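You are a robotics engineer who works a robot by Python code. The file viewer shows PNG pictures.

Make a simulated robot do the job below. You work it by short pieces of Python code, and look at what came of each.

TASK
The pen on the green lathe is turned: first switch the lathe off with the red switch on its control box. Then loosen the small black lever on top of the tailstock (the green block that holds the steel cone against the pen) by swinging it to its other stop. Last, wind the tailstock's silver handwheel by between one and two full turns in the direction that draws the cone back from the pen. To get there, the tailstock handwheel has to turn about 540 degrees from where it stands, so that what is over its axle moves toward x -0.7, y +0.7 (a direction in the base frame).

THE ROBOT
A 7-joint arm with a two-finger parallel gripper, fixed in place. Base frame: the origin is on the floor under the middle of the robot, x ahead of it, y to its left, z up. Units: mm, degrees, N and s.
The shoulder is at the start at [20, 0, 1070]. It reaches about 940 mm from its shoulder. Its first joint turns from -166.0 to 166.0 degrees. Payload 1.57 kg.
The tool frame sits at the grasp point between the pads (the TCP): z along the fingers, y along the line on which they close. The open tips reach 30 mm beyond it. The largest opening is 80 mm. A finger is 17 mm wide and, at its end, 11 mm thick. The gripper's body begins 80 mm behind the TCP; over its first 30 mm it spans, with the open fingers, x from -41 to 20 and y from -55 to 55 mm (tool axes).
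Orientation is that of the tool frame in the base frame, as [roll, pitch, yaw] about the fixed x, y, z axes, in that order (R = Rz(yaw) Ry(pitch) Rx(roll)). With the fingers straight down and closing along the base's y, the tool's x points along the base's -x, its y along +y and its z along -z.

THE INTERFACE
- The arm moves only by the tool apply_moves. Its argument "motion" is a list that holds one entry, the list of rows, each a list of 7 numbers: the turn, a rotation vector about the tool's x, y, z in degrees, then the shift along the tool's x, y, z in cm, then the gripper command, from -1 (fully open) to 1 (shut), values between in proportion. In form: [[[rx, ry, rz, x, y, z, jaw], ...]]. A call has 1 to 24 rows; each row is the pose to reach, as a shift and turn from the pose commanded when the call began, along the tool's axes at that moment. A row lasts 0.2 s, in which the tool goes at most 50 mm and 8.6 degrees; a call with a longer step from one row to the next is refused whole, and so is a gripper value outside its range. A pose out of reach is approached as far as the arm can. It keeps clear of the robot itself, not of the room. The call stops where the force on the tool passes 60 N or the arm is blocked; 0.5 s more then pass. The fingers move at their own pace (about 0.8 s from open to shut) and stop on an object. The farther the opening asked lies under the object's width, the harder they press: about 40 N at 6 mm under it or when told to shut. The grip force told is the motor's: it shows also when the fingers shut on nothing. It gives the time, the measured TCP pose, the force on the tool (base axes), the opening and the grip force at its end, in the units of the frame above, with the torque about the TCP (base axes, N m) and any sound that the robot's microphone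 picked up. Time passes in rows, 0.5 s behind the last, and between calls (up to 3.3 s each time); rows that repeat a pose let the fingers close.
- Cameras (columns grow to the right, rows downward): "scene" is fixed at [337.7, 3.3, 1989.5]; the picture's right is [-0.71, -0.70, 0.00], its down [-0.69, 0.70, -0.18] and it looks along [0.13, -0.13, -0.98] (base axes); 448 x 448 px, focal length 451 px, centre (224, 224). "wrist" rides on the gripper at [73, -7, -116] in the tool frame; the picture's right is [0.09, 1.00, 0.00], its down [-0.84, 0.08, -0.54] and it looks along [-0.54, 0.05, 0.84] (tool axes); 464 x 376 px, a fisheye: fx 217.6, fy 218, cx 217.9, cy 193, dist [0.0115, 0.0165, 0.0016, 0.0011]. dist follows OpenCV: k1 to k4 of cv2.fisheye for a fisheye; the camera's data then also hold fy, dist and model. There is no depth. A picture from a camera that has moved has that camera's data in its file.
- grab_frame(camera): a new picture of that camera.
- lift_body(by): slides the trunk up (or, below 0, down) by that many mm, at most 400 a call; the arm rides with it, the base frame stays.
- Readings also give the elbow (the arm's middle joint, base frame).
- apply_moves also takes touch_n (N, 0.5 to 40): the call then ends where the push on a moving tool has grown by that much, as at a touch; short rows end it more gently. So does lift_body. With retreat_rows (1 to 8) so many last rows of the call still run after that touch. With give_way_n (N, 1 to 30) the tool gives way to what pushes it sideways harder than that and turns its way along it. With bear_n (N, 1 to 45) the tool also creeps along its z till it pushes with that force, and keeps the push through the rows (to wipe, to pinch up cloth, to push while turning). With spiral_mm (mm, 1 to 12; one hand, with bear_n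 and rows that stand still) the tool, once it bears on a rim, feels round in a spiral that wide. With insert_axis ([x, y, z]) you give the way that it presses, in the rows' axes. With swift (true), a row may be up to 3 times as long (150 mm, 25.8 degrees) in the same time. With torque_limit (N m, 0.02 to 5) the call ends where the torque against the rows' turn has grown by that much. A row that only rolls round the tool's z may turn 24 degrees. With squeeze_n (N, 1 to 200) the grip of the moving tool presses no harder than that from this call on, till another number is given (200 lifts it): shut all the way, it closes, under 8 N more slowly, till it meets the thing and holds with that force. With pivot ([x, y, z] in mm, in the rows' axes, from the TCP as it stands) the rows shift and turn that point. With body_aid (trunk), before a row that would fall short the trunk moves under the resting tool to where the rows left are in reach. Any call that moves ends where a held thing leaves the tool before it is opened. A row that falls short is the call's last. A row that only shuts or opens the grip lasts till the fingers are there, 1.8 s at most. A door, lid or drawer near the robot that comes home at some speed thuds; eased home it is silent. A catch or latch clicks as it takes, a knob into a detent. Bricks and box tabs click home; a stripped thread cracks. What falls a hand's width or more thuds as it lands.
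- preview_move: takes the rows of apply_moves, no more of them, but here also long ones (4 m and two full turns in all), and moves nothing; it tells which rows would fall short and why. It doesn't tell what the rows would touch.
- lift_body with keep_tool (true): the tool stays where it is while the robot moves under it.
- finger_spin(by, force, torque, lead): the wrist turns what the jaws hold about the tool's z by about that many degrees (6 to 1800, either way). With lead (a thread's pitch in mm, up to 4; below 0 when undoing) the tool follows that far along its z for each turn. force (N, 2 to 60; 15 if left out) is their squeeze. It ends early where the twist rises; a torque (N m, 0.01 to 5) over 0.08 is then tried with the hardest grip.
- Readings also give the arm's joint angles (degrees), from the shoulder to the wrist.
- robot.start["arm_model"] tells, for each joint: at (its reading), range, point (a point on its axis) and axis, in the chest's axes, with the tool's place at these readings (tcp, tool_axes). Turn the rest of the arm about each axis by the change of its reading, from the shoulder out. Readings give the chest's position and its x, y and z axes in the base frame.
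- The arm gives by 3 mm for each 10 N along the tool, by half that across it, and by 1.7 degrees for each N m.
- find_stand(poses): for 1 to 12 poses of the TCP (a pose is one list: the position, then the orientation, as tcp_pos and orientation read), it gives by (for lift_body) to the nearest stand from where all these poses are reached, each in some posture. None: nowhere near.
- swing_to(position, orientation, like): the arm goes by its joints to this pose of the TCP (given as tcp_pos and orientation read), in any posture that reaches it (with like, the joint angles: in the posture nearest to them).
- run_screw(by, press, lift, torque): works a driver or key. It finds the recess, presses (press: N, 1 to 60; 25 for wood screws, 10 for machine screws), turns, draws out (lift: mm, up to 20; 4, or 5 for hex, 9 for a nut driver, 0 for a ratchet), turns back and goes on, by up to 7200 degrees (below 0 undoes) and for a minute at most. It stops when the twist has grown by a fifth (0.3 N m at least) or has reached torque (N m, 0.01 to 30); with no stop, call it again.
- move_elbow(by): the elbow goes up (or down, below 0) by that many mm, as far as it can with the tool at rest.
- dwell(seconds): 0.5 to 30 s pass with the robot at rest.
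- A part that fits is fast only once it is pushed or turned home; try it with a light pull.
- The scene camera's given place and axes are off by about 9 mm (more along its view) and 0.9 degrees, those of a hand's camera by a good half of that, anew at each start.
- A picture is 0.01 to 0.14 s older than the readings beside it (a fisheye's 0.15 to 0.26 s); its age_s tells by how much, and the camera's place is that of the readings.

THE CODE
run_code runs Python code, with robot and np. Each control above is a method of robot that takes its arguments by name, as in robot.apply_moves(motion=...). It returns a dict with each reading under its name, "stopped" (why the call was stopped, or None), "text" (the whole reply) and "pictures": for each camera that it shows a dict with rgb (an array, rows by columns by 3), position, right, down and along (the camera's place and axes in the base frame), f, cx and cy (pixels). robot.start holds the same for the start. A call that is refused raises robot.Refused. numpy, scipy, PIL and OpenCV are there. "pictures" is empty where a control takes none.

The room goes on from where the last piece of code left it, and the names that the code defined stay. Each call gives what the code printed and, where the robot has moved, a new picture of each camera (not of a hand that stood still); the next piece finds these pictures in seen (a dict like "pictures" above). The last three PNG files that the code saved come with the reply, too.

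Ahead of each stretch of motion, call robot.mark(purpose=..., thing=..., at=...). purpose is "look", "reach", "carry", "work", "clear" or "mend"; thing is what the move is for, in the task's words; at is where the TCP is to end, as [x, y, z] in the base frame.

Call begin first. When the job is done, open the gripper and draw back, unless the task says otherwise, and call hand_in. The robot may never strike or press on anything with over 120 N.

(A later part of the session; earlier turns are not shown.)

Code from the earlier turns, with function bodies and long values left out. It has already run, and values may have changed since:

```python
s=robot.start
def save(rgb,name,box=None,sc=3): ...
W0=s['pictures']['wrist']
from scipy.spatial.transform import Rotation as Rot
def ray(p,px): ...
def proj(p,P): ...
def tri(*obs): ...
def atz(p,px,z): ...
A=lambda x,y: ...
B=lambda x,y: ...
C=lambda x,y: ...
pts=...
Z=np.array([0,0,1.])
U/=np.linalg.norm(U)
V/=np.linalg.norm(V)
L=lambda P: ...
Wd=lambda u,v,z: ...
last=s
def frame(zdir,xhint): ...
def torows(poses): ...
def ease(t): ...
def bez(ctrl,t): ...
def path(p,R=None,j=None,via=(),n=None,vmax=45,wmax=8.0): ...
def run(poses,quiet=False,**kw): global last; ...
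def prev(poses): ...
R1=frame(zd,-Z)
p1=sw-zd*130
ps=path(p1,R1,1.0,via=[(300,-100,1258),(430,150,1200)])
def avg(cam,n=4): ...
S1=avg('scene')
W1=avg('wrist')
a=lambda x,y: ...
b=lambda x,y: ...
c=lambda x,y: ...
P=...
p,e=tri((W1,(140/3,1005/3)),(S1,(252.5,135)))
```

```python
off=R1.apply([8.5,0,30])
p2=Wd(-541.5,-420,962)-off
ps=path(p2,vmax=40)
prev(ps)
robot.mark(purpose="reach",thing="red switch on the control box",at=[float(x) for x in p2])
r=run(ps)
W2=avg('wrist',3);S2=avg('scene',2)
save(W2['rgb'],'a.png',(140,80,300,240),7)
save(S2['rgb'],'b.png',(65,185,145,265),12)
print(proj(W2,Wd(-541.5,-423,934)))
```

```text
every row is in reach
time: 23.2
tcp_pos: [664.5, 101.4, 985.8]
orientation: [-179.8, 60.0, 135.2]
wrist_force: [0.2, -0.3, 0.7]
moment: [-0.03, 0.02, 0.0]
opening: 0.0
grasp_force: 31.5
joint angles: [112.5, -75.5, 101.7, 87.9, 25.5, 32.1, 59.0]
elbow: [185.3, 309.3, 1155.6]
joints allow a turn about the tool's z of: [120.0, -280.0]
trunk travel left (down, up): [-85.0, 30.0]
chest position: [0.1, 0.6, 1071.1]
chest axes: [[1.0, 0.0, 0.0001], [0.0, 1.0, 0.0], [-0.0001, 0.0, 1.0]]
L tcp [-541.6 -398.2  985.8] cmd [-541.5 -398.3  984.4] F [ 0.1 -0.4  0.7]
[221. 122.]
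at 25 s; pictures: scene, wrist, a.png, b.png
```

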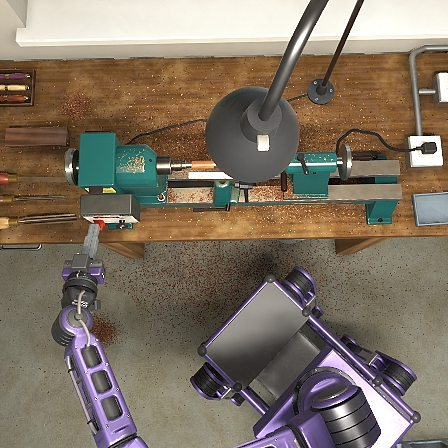

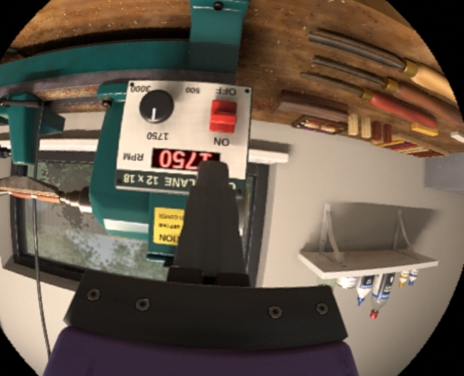

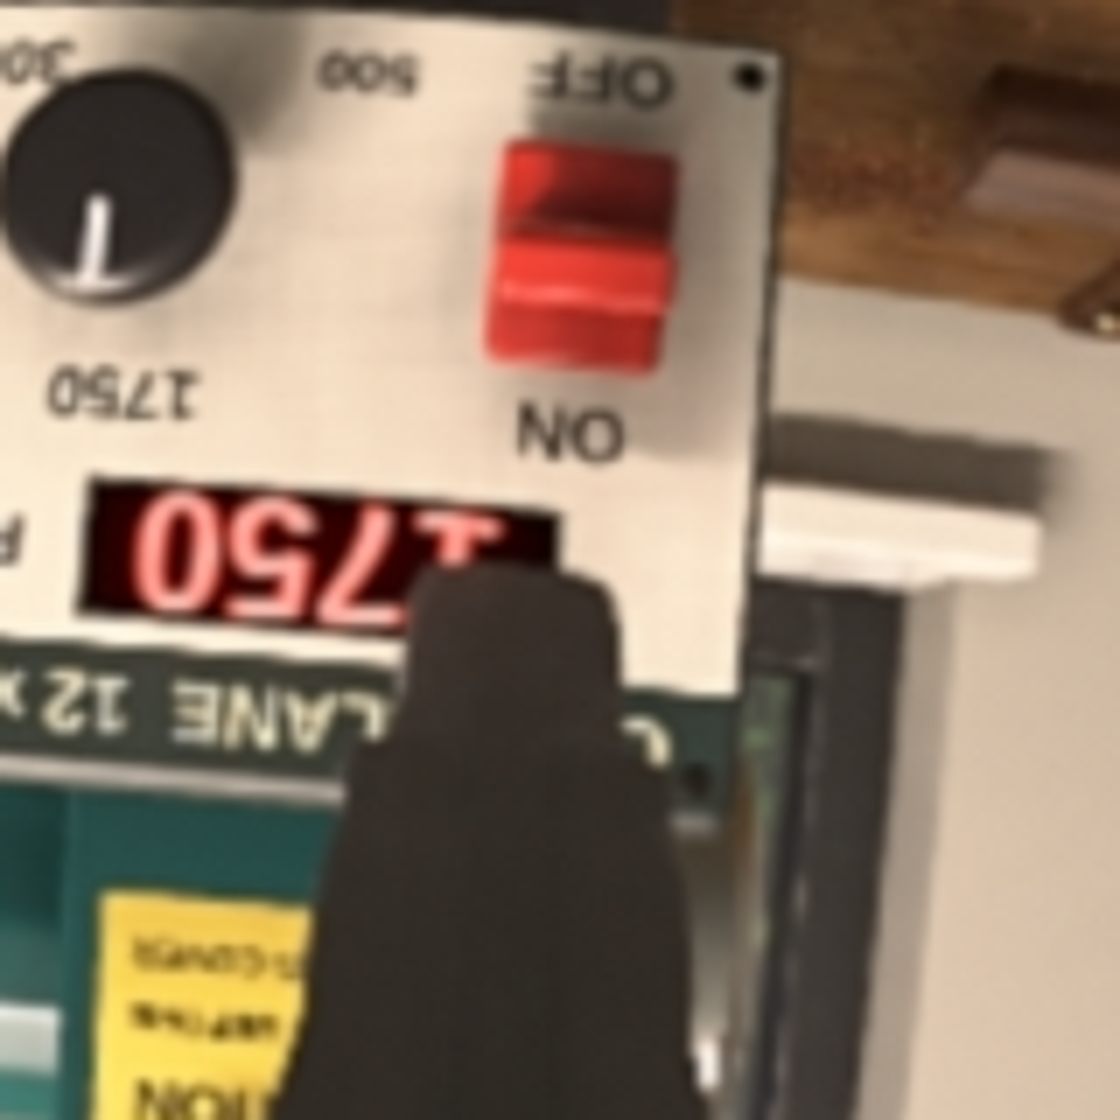

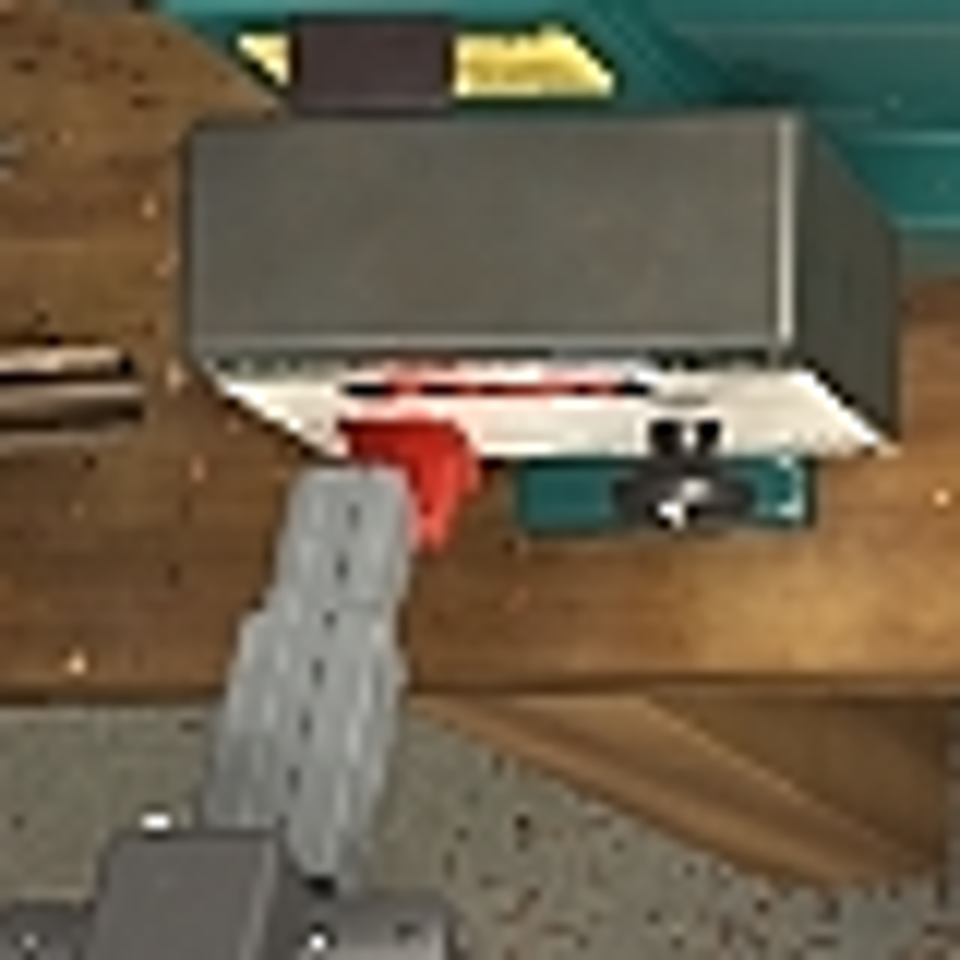

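```python
a2=lambda x,y:(140+x/7,80+y/7)
b2=lambda x,y:(65+x/12,185+y/12)
Q={'paddle tip':a2(585,295),'paddle root top':a2(572,368),'panel bot L':a2(780,52),'knob':a2(115,190)}
for k,x in Q.items():
    p,e=tri((W2,x),(W1,P[k][0]));p_,e_=tri((W2,x),(S1,P[k][1]));print(k,L(p),e,L(p_),e_)
p,e=tri((W2,a2(592,147)),(W1,a(828,260)));print('root bottom',L(p),e)
Rm=Rot.from_euler('xyz',last['orientation'],degrees=True);pm=np.array(last['tcp_pos'])
for o in ([8.5,0,30],[-8.5,0,30],[0,0,30]):
    q=pm+Rm.apply(o);print(o,L(q),proj(W2,q),proj(S2,q))
print(a2(518,565),b2(355,467))
```

```text
paddle tip [-543.4 -425.6  933.1] [0.2, 0.2] [-541.7 -423.3  933.3] [1.9, 1.9]
paddle root top [-544.1 -449.6  936. ] [0.2, 0.2] [-541.8 -445.8  936.3] [2.1, 2.1]
panel bot L [-568.3 -449.8  888.9] [0.3, 0.3] [-567.4 -447.3  889.9] [0.2, 0.2]
knob [-487.6 -433.6  921.6] [0.2, 0.2] [-486.5 -431.9  921.6] [1.4, 1.4]
root bottom [-544.  -442.9  908.7] [0.2, 0.2]
[8.5, 0, 30] [-541.5 -419.9  963.4] [218.  159.7] [ 93.6 228.6]
[-8.5, 0, 30] [-541.6 -428.4  978.2] [215.9 179.9] [ 91.9 223.9]
[0, 0, 30] [-541.6 -424.2  970.8] [217. 170.] [ 92.7 226.3]
(214.0, 160.71428571428572) (94.58333333333333, 223.91666666666666)
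at 25 s; pictures: none, as the robot has not moved
```

```python
way=[(-543.5,-424,959),(-545.5,-428,954),(-546.5,-430.5,949),(-546.5,-431,944),(-546.5,-431,939),(-546.5,-431,935),(-546.5,-431,931),(-546.5,-431,927.5),(-546.5,-431,924.5),(-546.5,-431,922),(-546.5,-431,920)]
ps=[(Wd(*w)-off,R1,1.0) for w in way]
robot.mark(purpose="work",thing="red switch on the control box",at=[float(x) for x in ps[-1][0]])
r=run(ps,touch_n=12)
W3=avg('wrist',2)
save(W3['rgb'],'a.png',(140,80,300,240),6)
```

```text
time: 28.3
tcp_pos: [674.5, 98.3, 945.1]
orientation: [-179.8, 60.0, 135.3]
wrist_force: [-1.9, 1.8, 2.1]
moment: [-0.02, -0.01, 0.02]
opening: 0.0
grasp_force: 31.0
joint angles: [115.2, -77.1, 106.7, 86.1, 20.2, 29.3, 66.0]
elbow: [204.0, 305.0, 1140.4]
joints allow a turn about the tool's z of: [120.0, -290.0]
trunk travel left (down, up): [-85.0, 30.0]
chest position: [-0.7, 1.3, 1069.8]
chest axes: [[1.0, 0.0, 0.0003], [0.0, 1.0, -0.0001], [-0.0003, 0.0001, 1.0]]
L tcp [-546.5 -407.4  945.1] cmd [-546.5 -409.3  942.4] F [0.1 2.6 2.1]
at 29 s; pictures: scene, wrist, a.png
```

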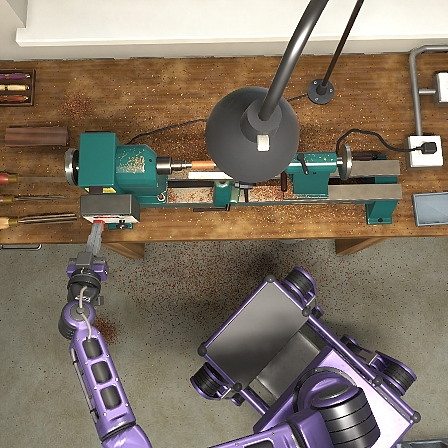

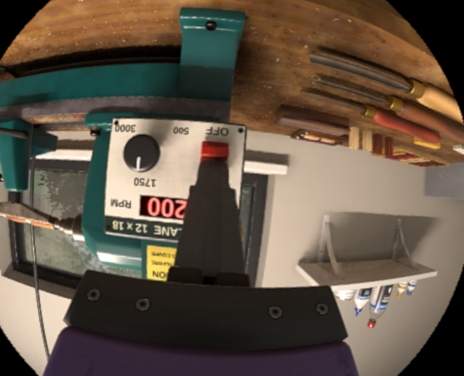

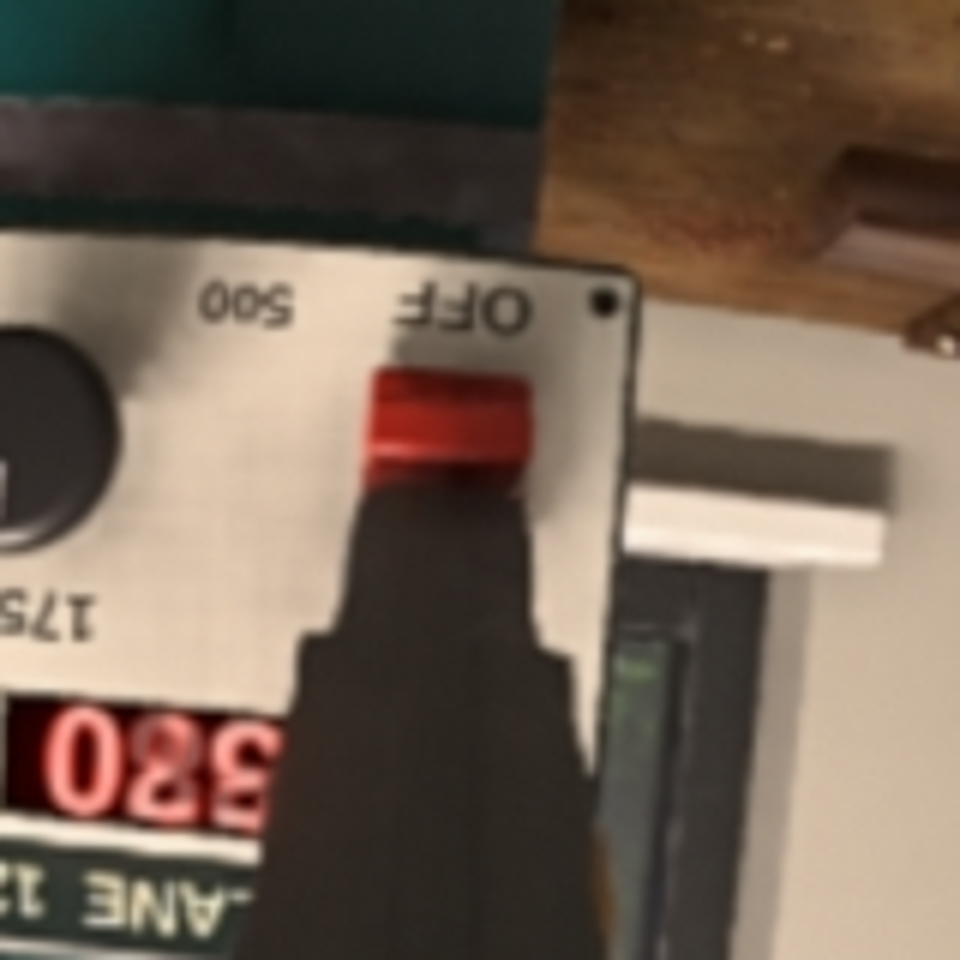

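```python
p3=Wd(-535,-365,1000)
robot.mark(purpose="clear",thing="red switch on the control box",at=[float(x) for x in p3])
r=run(path(p3,via=[Wd(-546.5,-390,970)],n=4))
W3=avg('wrist',1)
save(W3['rgb'],'a.png',(140,50,300,210),6)
```

```text
time: 30.9
tcp_pos: [635.3, 120.7, 1002.1]
orientation: [-179.8, 60.1, 135.2]
wrist_force: [0.0, -0.5, 0.1]
moment: [0.0, 0.01, 0.01]
opening: 0.0
grasp_force: 31.2
joint angles: [107.5, -71.2, 102.4, 92.0, 18.5, 32.7, 63.6]
elbow: [155.5, 317.3, 1181.0]
joints allow a turn about the tool's z of: [120.0, -280.0]
trunk travel left (down, up): [-85.0, 30.0]
chest position: [-0.5, 1.2, 1069.8]
chest axes: [[1.0, 0.0, 0.0], [0.0, 1.0, 0.0], [0.0, 0.0, 1.0]]
heard: click
L tcp [-534.6 -363.9 1002.1] cmd [-535. -365. 1000.] F [ 0.4 -0.4  0.1]
at 31 s; pictures: scene, wrist, a.png
```

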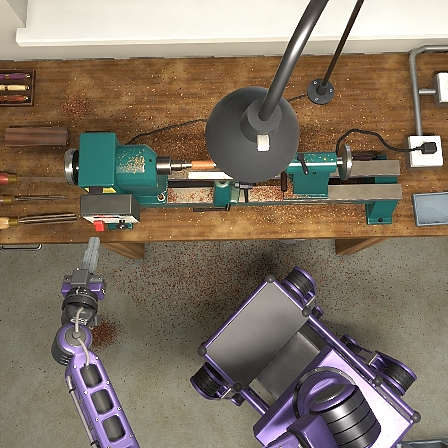

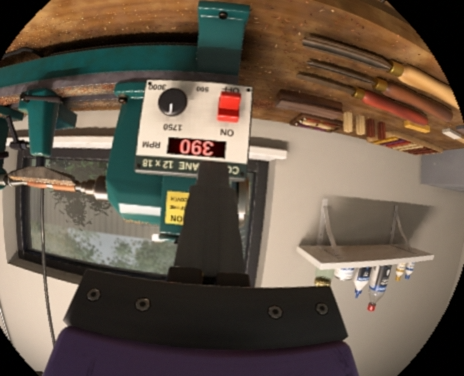

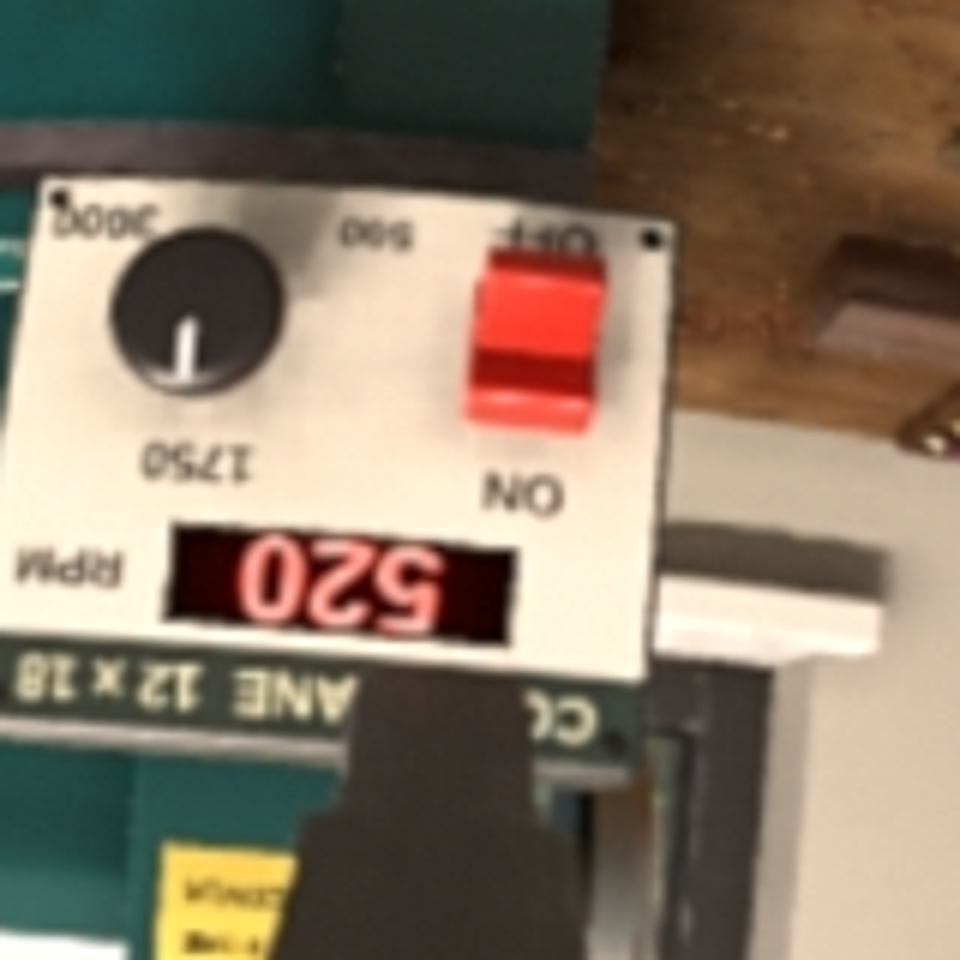

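```python
def Rdown(ang):  # tool down, its x along V turned by ang (CCW from above)
    return frame(-Z,Rot.from_rotvec([0,0,np.radians(ang)]).apply(V))
print(Rot.from_rotvec([0,0,np.pi/2]).apply(V),U)
R4=Rdown(16)
p4=Wd(-58,-500,1140)
jw=lambda mm:1-2*mm/80
ps=path(p4,R4,jw(34),via=[Wd(-450,-320,1100),Wd(-60,-330,1160)])
print(len(ps));print(np.array([np.r_[L(p[0]),L(p[0]+p[1].apply([0,0,-225]))] for p in ps]))
prev(ps)
for _ in range(4): W3=avg('wrist',1)
save(W3['rgb'],'a.png',(140,50,300,210),4)
```

```text
[-0.7 -0.7  0. ] [-0.7 -0.7  0. ]
20
[[-528.9 -362.1 1006.6 -528.2 -169.9 1123.6]
 [-518.9 -358.3 1015.6 -517.3 -170.  1138.7]
 [-504.3 -354.1 1026.5 -501.6 -170.9 1157.2]
 [-484.4 -349.8 1038.9 -480.4 -173.1 1178.1]
 [-458.8 -346.1 1052.2 -453.6 -177.1 1200.6]
 [-427.6 -343.4 1065.8 -421.4 -183.4 1224. ]
 [-391.4 -342.2 1079.3 -384.2 -192.6 1247.3]
 [-351.3 -342.9 1092.3 -343.4 -204.8 1269.8]
 [-308.7 -346.1 1104.3 -300.4 -220.4 1290.8]
 [-265.4 -351.9 1115.  -256.9 -239.5 1309.7]
 [-223.1 -360.5 1124.1 -214.9 -261.9 1326.2]
 [-183.8 -371.9 1131.5 -175.9 -287.3 1339.8]
 [-148.8 -386.  1137.1 -141.7 -315.3 1350.6]
 [-119.3 -402.2 1140.9 -113.1 -345.2 1358.4]
 [ -96.1 -420.  1143.   -90.9 -375.9 1363.6]
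 [ -79.1 -438.6 1143.8  -75.1 -406.5 1366.5]
 [ -67.9 -457.1 1143.5  -65.1 -435.5 1367.5]
 [ -61.5 -474.2 1142.5  -59.8 -461.8 1367.2]
 [ -58.7 -488.9 1141.2  -58.  -483.7 1366.2]
 [ -58.  -500.  1140.   -58.  -500.  1365. ]]
every row is in reach
at 33 s; pictures: scene, wrist, a.png
```

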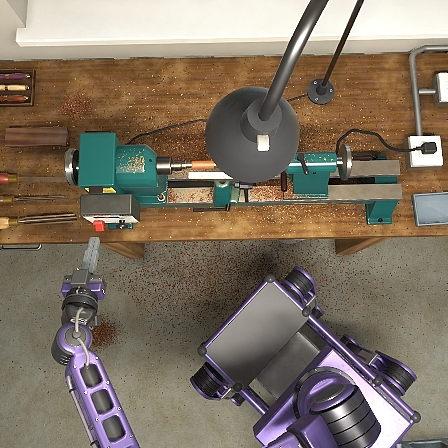

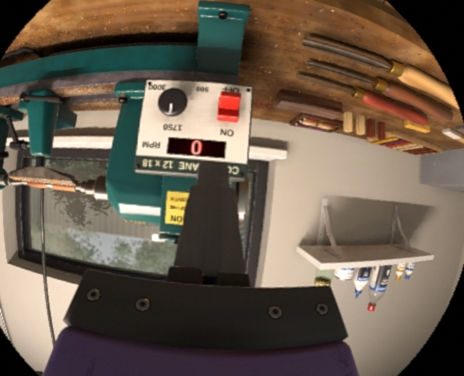

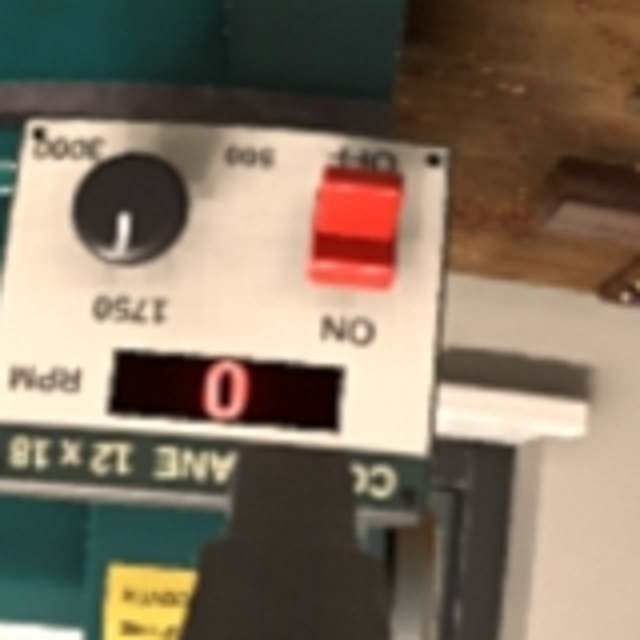

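```python
p4=Wd(-56,-485,1135)
ps=path(p4,R4,jw(36),via=[Wd(-450,-320,1100),Wd(-55,-330,1145)])
robot.mark(purpose="reach",thing="small black lever on top of the tailstock",at=[float(x) for x in p4])
r=run(ps)
W4=avg('wrist',3);S4=avg('scene',2)
save(W4['rgb'],'a.png',(90,90,330,290),5)
save(S4['rgb'],'b.png',(150,80,448,448),3)
print(L(np.array(r['elbow'])))
```

```text
time: 38.5
tcp_pos: [381.5, -302.0, 1136.6]
orientation: [180.0, -0.1, 150.8]
wrist_force: [-0.4, -0.1, 0.1]
moment: [-0.01, -0.03, 0.04]
opening: 36.8
grasp_force: 0.1
joint angles: [81.6, 21.0, 54.2, 89.7, -17.2, 78.3, 3.5]
elbow: [69.7, -143.8, 1398.5]
joints allow a turn about the tool's z of: [180.0, -210.0]
trunk travel left (down, up): [-85.0, 30.0]
chest position: [-0.5, 1.2, 1069.9]
chest axes: [[1.0, 0.0, 0.0], [0.0, 1.0, 0.0], [0.0, 0.0, 1.0]]
L tcp [ -56.2 -483.3 1136.6] cmd [ -56. -485. 1135.] F [0.4 0.2 0.1]
[  52.4 -151.  1398.5]
at 38 s; pictures: scene, wrist, a.png, b.png
```

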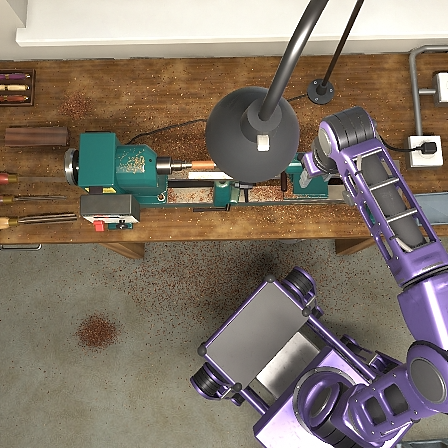

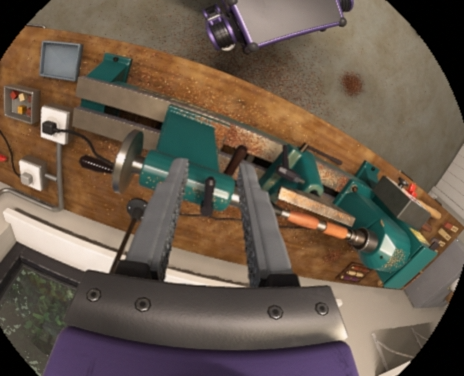

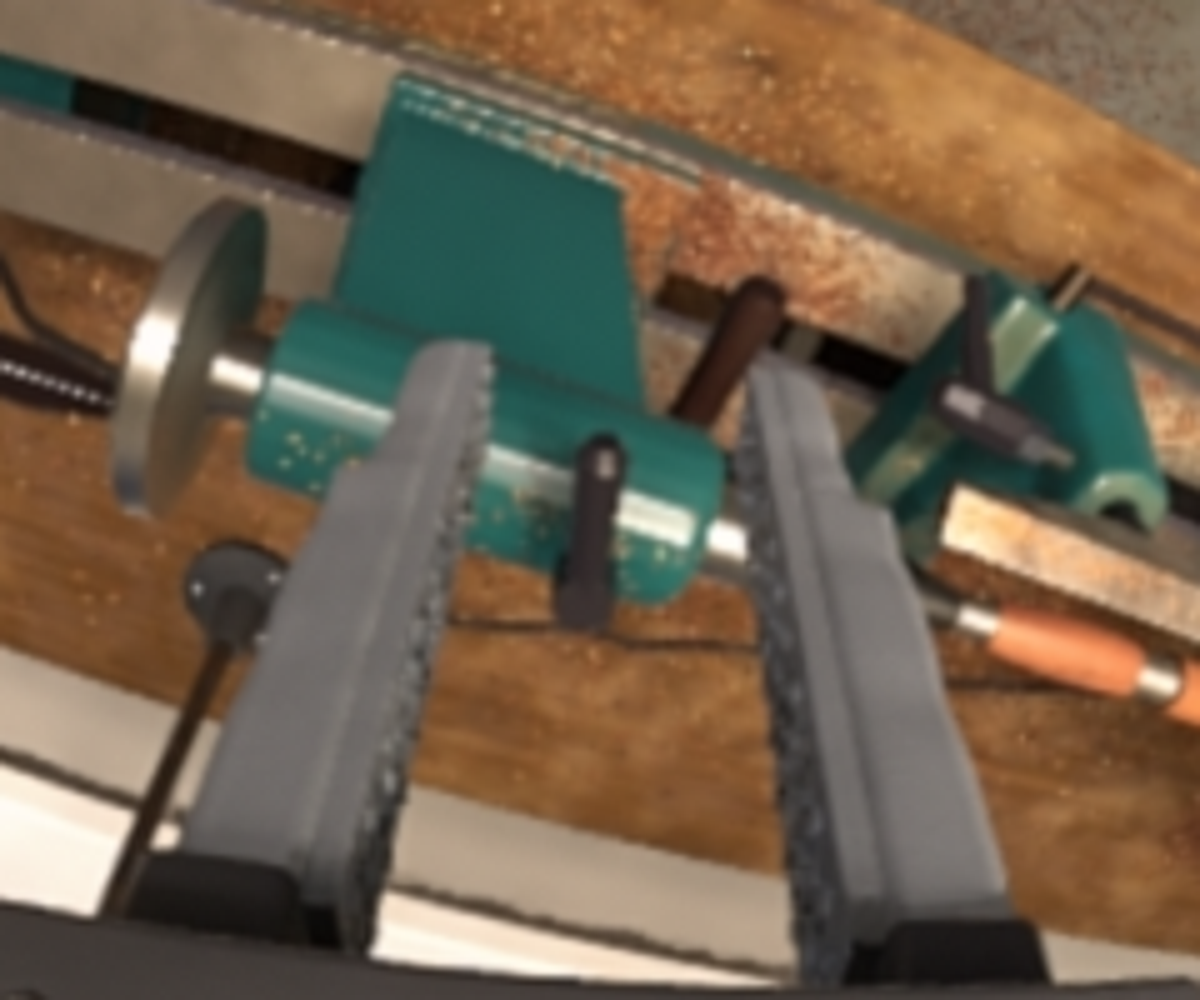

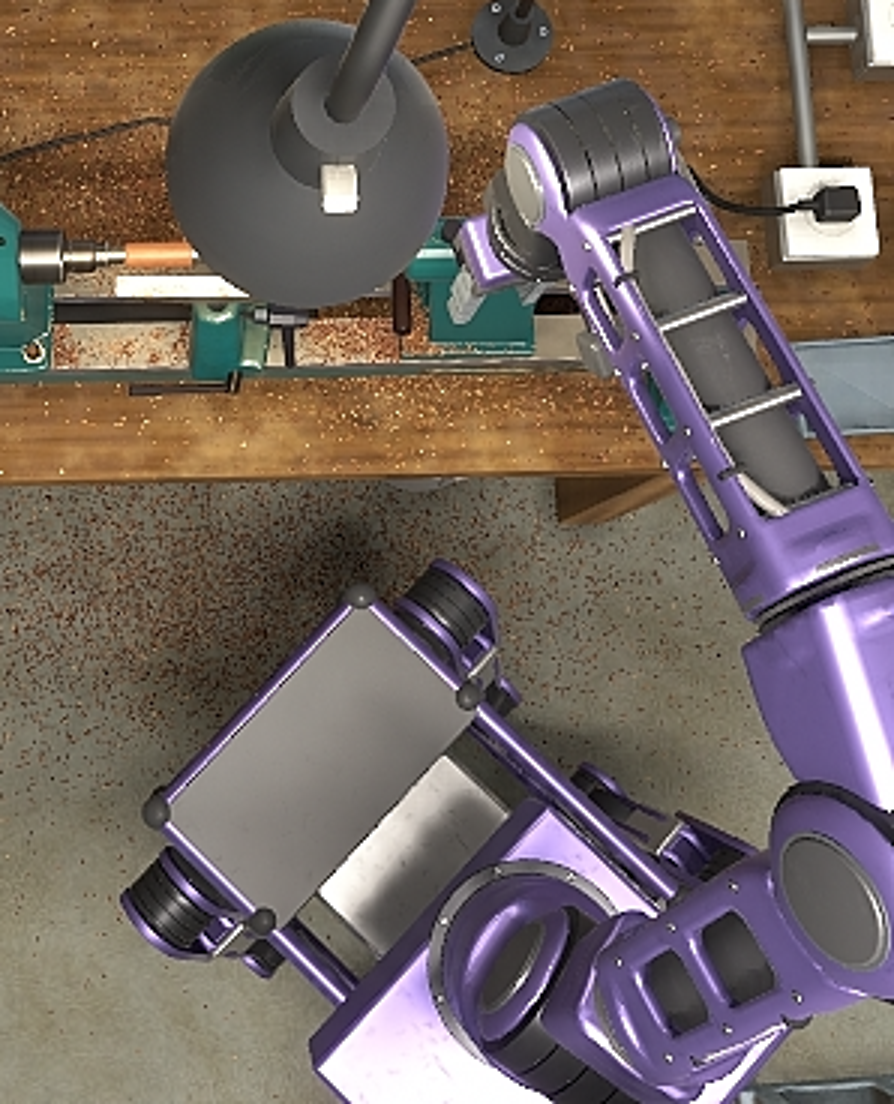

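```python
save(W4['rgb'],'a.png',(165,140,265,230),12)
save(W4['rgb'],'b.png',(65,115,175,215),11)
save(W0['rgb'],'c.png',(150,145,250,235),12)
```

```text
at 38 s; pictures: a.png, b.png, c.png
```

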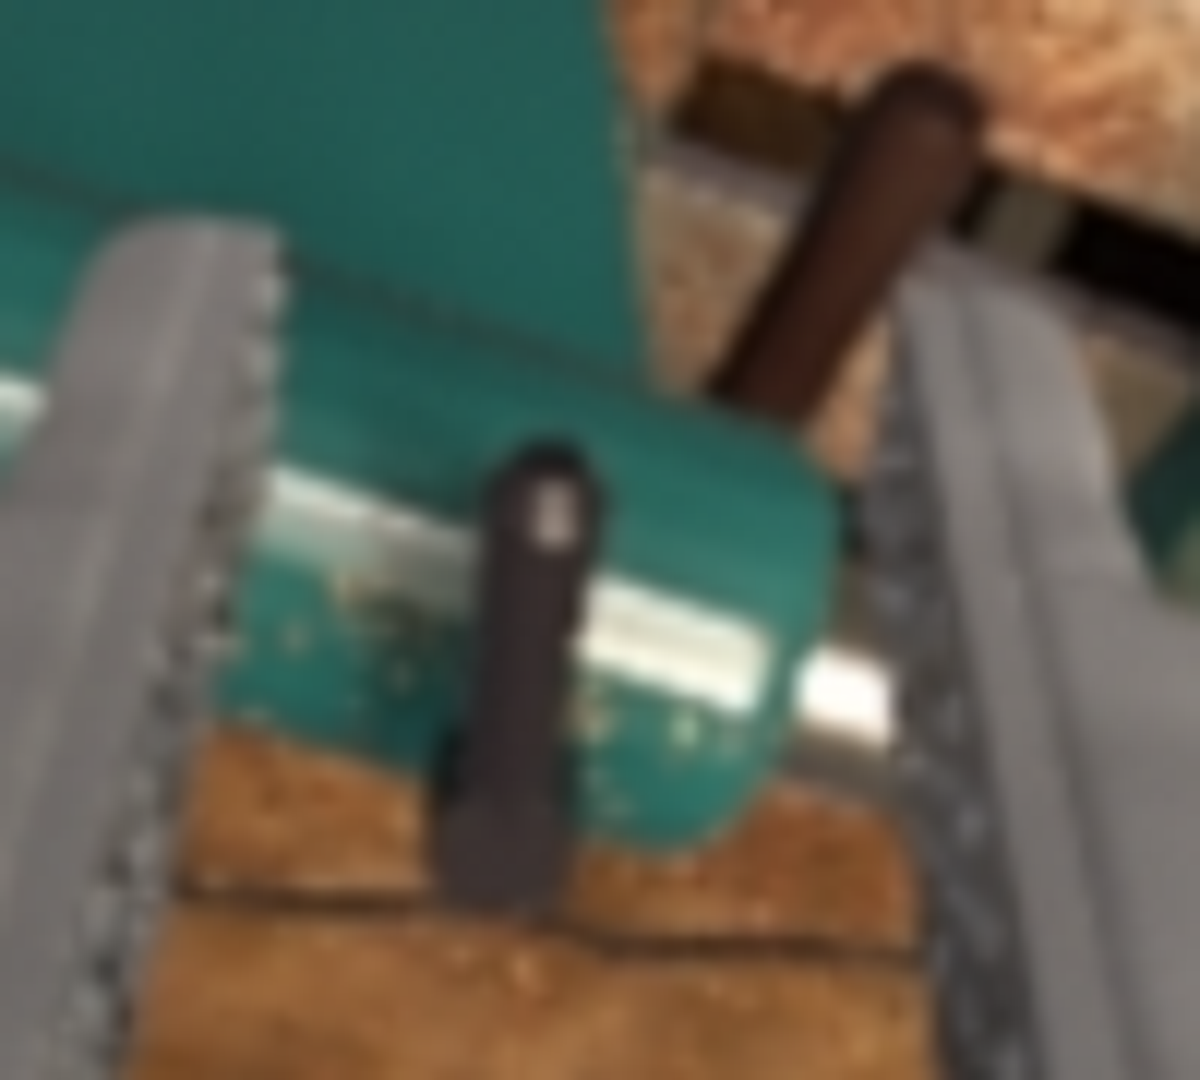

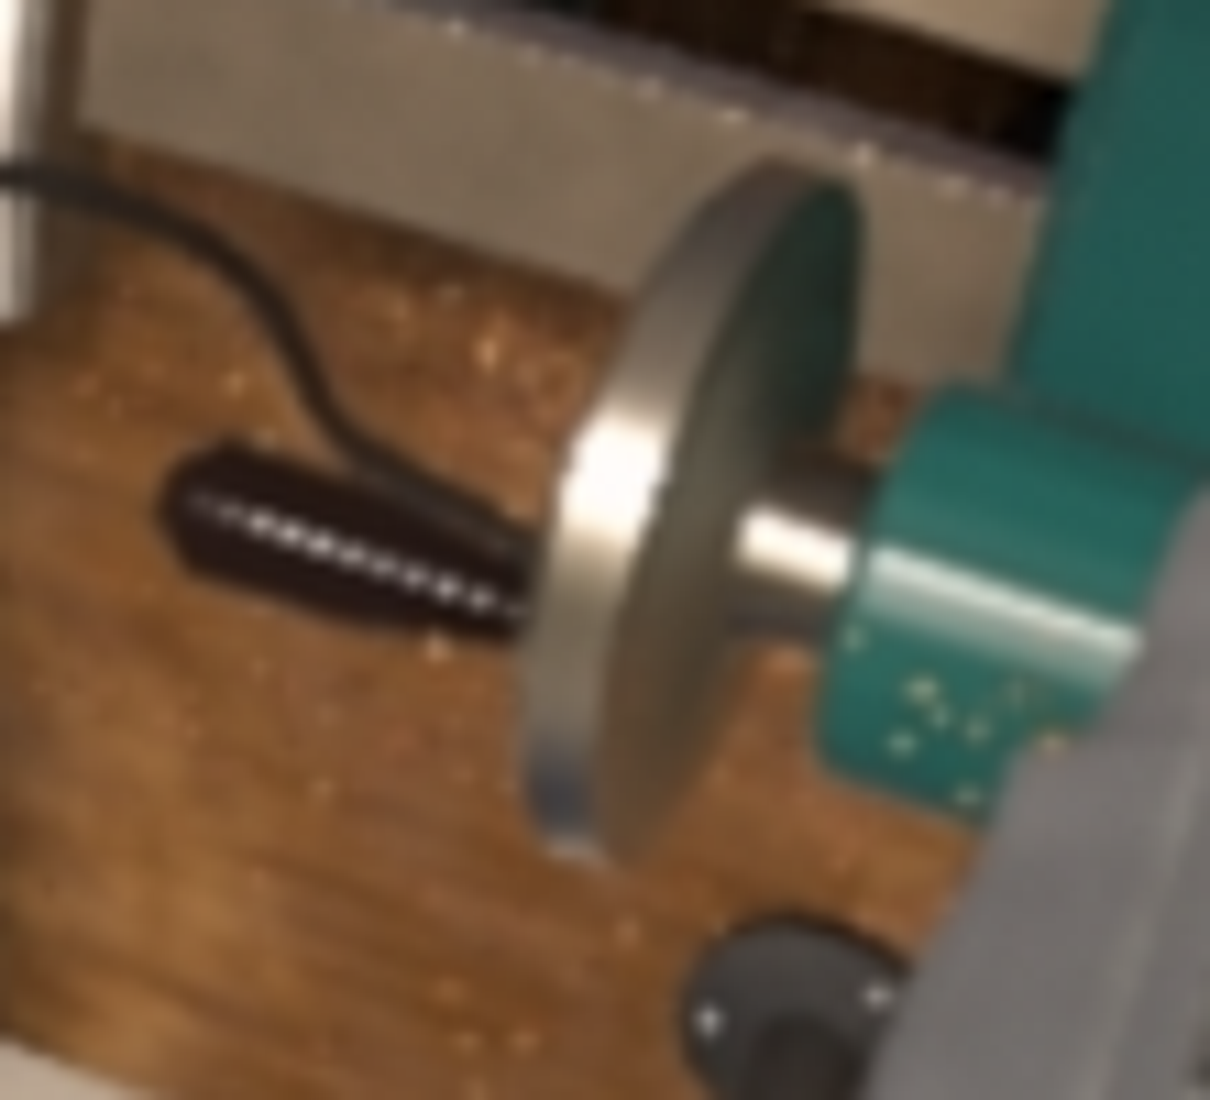

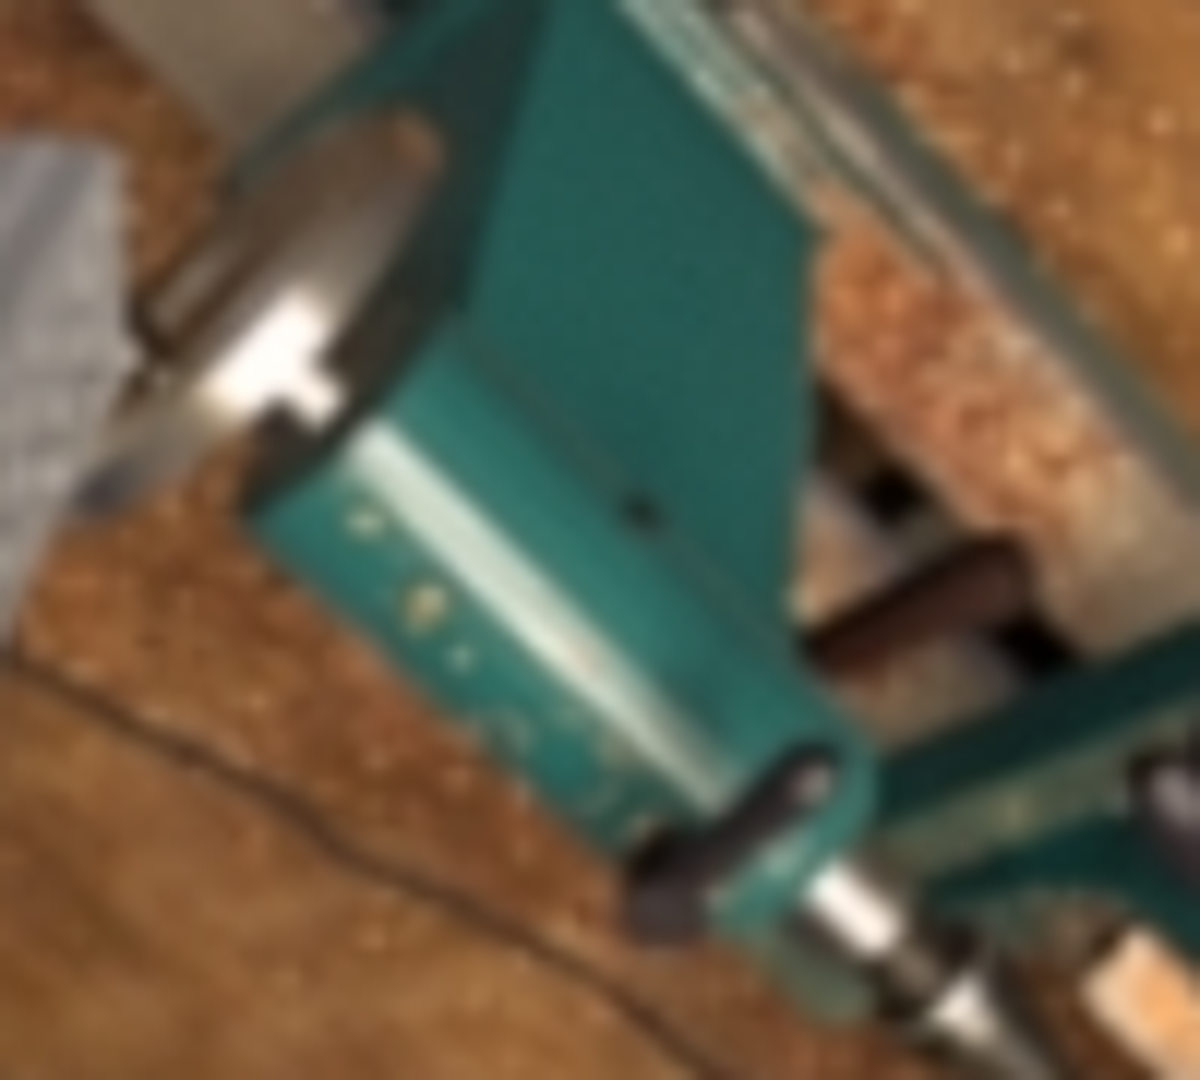

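```python
from scipy.optimize import least_squares
a4=lambda x,y:(165+x/12,140+y/12)
b4=lambda x,y:(65+x/11,115+y/11)
d4=lambda x,y:(90+x/5,90+y/5)
c0=lambda x,y:(150+x/12,145+y/12)
e1=lambda x,y:(x/8,50+y/8)
cams={'S':S1,'W0':W0,'W1':W1,'W2':W2,'W3':W3,'W4':W4}
a3=lambda x,y:(140+x/6,50+y/6)
OBS={
'ball':{'S':c(293,411),'W0':c0(806,776),'W1':e1(97,795),'W4':a4(542,500)},
'hubtop':{'S':c(227,234),'W0':c0(665,912),'W1':e1(213,788),'W4':a4(503,850)},
'dot':{'S':c(380,417),'W0':c0(640,512),'W1':e1(94,624)},
'chip':{'S':c(496,265),'W0':c0(425,603),'W4':b4(1050,742)},
'chip2':{'S':c(570,270),'W0':c0(365,518),'W4':b4(922,692)},
'pen_l':{'S':A(913,328),'W0':C(838,1018),'W1':(342/3,386/3)},
'pen_r':{'W0':C(707,900),'W1':e1(522,635),'W4':d4(995,625)},
'pen_m':{'S':A(1043,328),'W0':C(790,975),'W1':e1(733,633),'W4':d4(1178,688)},
'tsbase':{'S':c(527,696),'W0':C(497,375),'W4':d4(402,76)},
'lampbase':{'S':(962/3,274/3),'W4':b4(800,1015)},
'crankend':{'S':c(1005,247),'W4':b4(200,508)},
'biglever':{'S':c(44,592),'W0':c0(995,570),'W1':e1(195,460),'W4':a4(920,122)},
'panel bot L':{'S':b(275,608),'W1':a(992,205),'W2':a2(780,52),'W3':a3(672,220)},
'panel bot R':{'S':b(1035,600),'W1':a(165,118),'W3':a3(42,180)},
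'screwL':{'W1':a(962,225),'W2':a2(749,77),'W3':a3(651,239)},
'dispBR':{'W1':a(362,520),'W2':a2(92,478),'W3':a3(174,521)},
'dispTR':{'W1':a(347,628),'W2':a2(77,611),'W3':a3(165,619)},
'dispBL':{'W1':a(806,565),'W2':a2(561,513),'W3':a3(517,551)},
'boxTFR':{'S':b(895,460),'W1':a(65,760)},'boxTFL':{'S':b(88,465),'W1':a(968,845)},
'bolt':{'S':A(726,524),'W1':(490/3,168/3)},
'pile':{'S':(293/3,995/3),'W0':(968/3,463/3),'W4':(351.5,83.5)},
'basecorner':{'S':(810/3,835/3),'W0':(802/3,318/3)},'basecorner2':{'S':(607/3,1050/3),'W0':(1013/3,358/3)},
}
# known points: fingertips
T4=(np.array([381.5,-302.0,1136.6]),Rot.from_euler('xyz',[180,-0.1,150.8],degrees=True))
T2=(np.array([664.5,101.4,985.8]),Rot.from_euler('xyz',[-179.8,60,135.2],degrees=True))
T0=(np.array(s['tcp_pos']),Rot.from_euler('xyz',s['orientation'],degrees=True))
tp=lambda T,o:T[0]+T[1].apply(o)
KN=[('W4',tp(T4,[7,-18.4,30]),a4(278,222),(0.5,1.5)),('W4',tp(T4,[7,18.4,30]),a4(897,268),(0.5,1.5)),('W2',tp(T2,[7,0,30]),a2(518,565),(0.5,1.5)),('S',tp(T2,[-7,0,30]),b2(355,467),(0.5,0.7)),
('W0',tp(T0,[7,-40,30]),C(296,485),(0.7,1.5)),('W0',tp(T0,[7,40,30]),C(840,535),(0.7,1.5))]
def corr(p,x):
    M=np.column_stack([p['right'],p['down'],p['along']]);M2=M@Rot.from_rotvec(np.radians(x[:3])).as_matrix()
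    q=dict(p);q.update(position=np.array(p['position'])+M@x[3:6],right=M2[:,0],down=M2[:,1],along=M2[:,2]);return q
def BA():
    global XS,XW,PT,CC
    names=list(OBS)
    x0=np.r_[np.zeros(12),np.concatenate([tri(*[(cams[k],v) for k,v in OBS[n].items()])[0] for n in names])]
    def res(x):
        cc={k:corr(p,x[:6] if k[0]=='S' else x[6:12]) for k,p in cams.items()}
        r=[x[:3]/0.6,x[3:6]/np.array([6,6,9]),x[6:9]/0.4,x[9:12]/3.5]
        for i,n in enumerate(names):
            for k,v in OBS[n].items(): r.append((proj(cc[k],x[12+3*i:15+3*i])-v)/0.5)
        for k,Pw,v,sg in KN: r.append((proj(cc[k],Pw)-v)/np.array(sg))
        return np.concatenate(r)
    o=least_squares(res,x0,loss='soft_l1');x=o.x
    XS,XW=x[:6],x[6:12];print(np.round(XS,2).tolist(),np.round(XW,2).tolist(),'rms',np.sqrt(np.mean(o.fun**2)))
    CC={k:corr(p,XS if k[0]=='S' else XW) for k,p in cams.items()}
    PT={n:x[12+3*i:15+3*i] for i,n in enumerate(names)}
    for n in names: print(n,L(PT[n]),{k:round(float(np.linalg.norm(proj(CC[k],PT[n])-v)),1) for k,v in OBS[n].items()})
    for k,Pw,v,sg in KN: print(k,proj(CC[k],Pw)-v)
BA()
```

```text
[-0.5, 0.1, 0.88, -3.54, -4.27, -11.86] [0.13, -0.53, -0.04, 5.69, -0.57, -0.33] rms 0.918216926696192
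ball [ -62.4 -514.  1069.9] {'S': 0.2, 'W0': 0.2, 'W1': 0.1, 'W4': 0.2}
hubtop [ -72.2 -552.  1064.1] {'S': 0.1, 'W0': 0.6, 'W1': 0.3, 'W4': 0.5}
dot [ -34.8 -526.4 1018.4] {'S': 0.3, 'W0': 0.3, 'W1': 0.1}
chip [ -14.5 -550.  1043.8] {'S': 0.4, 'W0': 0.5, 'W4': 0.5}
chip2 [   0.5 -549.8 1041.2] {'S': 0.2, 'W0': 0.7, 'W4': 0.2}
pen_l [-310.3 -551.1 1022.1] {'S': 0.3, 'W0': 0.1, 'W1': 0.2}
pen_r [-189.7 -549.8 1022.8] {'W0': 0.8, 'W1': 0.1, 'W4': 0.3}
pen_m [-260.3 -549.8 1023.6] {'S': 0.7, 'W0': 0.3, 'W1': 0.6, 'W4': 0.3}
tsbase [  23.3 -499.5  882.2] {'S': 0.6, 'W0': 0.4, 'W4': 0.6}
lampbase [  62.7 -868.4  727.4] {'S': 0.6, 'W4': 0.9}
crankend [  82.6 -551.6 1048.8] {'S': 1.7, 'W4': 0.3}
biglever [ -99.1 -501.6  981.9] {'S': 0.5, 'W0': 0.2, 'W1': 0.1, 'W4': 0.4}
panel bot L [-571.1 -447.5  888.4] {'S': 0.6, 'W1': 0.3, 'W2': 0.4, 'W3': 1.0}
panel bot R [-454.4 -446.7  888.6] {'S': 0.6, 'W1': 0.3, 'W3': 0.2}
screwL [-567.5 -451.1  891. ] {'W1': 0.1, 'W2': 0.6, 'W3': 0.6}
dispBR [-487.7 -450.5  952.5] {'W1': 0.4, 'W2': 0.3, 'W3': 0.8}
dispTR [-487.7 -449.5  969.7] {'W1': 0.1, 'W2': 0.3, 'W3': 0.4}
dispBL [-547.4 -450.1  952.9] {'W1': 0.2, 'W2': 0.6, 'W3': 0.5}
boxTFR [-454.  -447.3  992.1] {'S': 0.0, 'W1': 0.0}
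boxTFL [-570.1 -449.3  991.2] {'S': 0.2, 'W1': 0.1}
bolt [-400.2 -509.7  889. ] {'S': 0.2, 'W1': 0.2}
pile [-800.7 -133.   -18.9] {'S': 0.2, 'W0': 0.2, 'W4': 0.6}
basecorner [-100.7 -315.4  586.9] {'S': 0.2, 'W0': 0.2}
basecorner2 [-315.1 -102.7  578.3] {'S': 0.2, 'W0': 0.2}
W4 [2.4 0.9]
W4 [0.8 1.3]
W2 [-1.9  2.2]
S [-0.3  0.3]
W0 [-0.1  0.4]
W0 [-3.4 -1. ]
at 38 s; pictures: none, as the robot has not moved
```

```python
hub=np.array([-72.2,-551.3])
def levpose(ang,r=30,z=1083):
    return Wd(hub[0]+r*np.sin(np.radians(ang)),hub[1]+r*np.cos(np.radians(ang)),z),Rdown(ang)
p5,R5=levpose(14.7)
robot.mark(purpose="reach",thing="small black lever on top of the tailstock",at=[float(x) for x in p5])
r=run(path(p5,R5,jw(24),via=[p5+np.array([0,0,40])+V*6],n=6))
W5=avg('wrist',3);T5=(np.array(r['tcp_pos']),Rot.from_euler('xyz',r['orientation'],degrees=True))
save(W5['rgb'],'a.png',(165,130,265,230),11)
save(W5['rgb'],'b.png',(30,80,190,220),7)
w5=corr(W5,XW)
for n in ('ball','hubtop'): print(n,(proj(w5,PT[n])-[165,130])*11)
```

```text
time: 40.1
tcp_pos: [414.0, -324.6, 1084.0]
orientation: [-179.9, 0.0, 149.9]
wrist_force: [-0.2, -0.2, 0.2]
moment: [0.01, -0.01, -0.02]
opening: 25.1
grasp_force: 0.1
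joint angles: [75.2, 29.6, 51.1, 87.3, -23.6, 74.4, 8.8]
elbow: [98.1, -186.7, 1372.2]
joints allow a turn about the tool's z of: [180.0, -210.0]
trunk travel left (down, up): [-85.0, 30.0]
chest position: [-0.5, 1.2, 1069.5]
chest axes: [[1.0, 0.0, 0.0001], [0.0, 1.0, -0.0001], [-0.0001, 0.0001, 1.0]]
L tcp [ -63.2 -522.3 1084. ] cmd [ -64.6 -522.3 1083. ] F [0.3 0.  0.2]
ball [533.6 410.3]
hubtop [489.9 869.6]
at 40 s; pictures: scene, wrist, a.png, b.png
```

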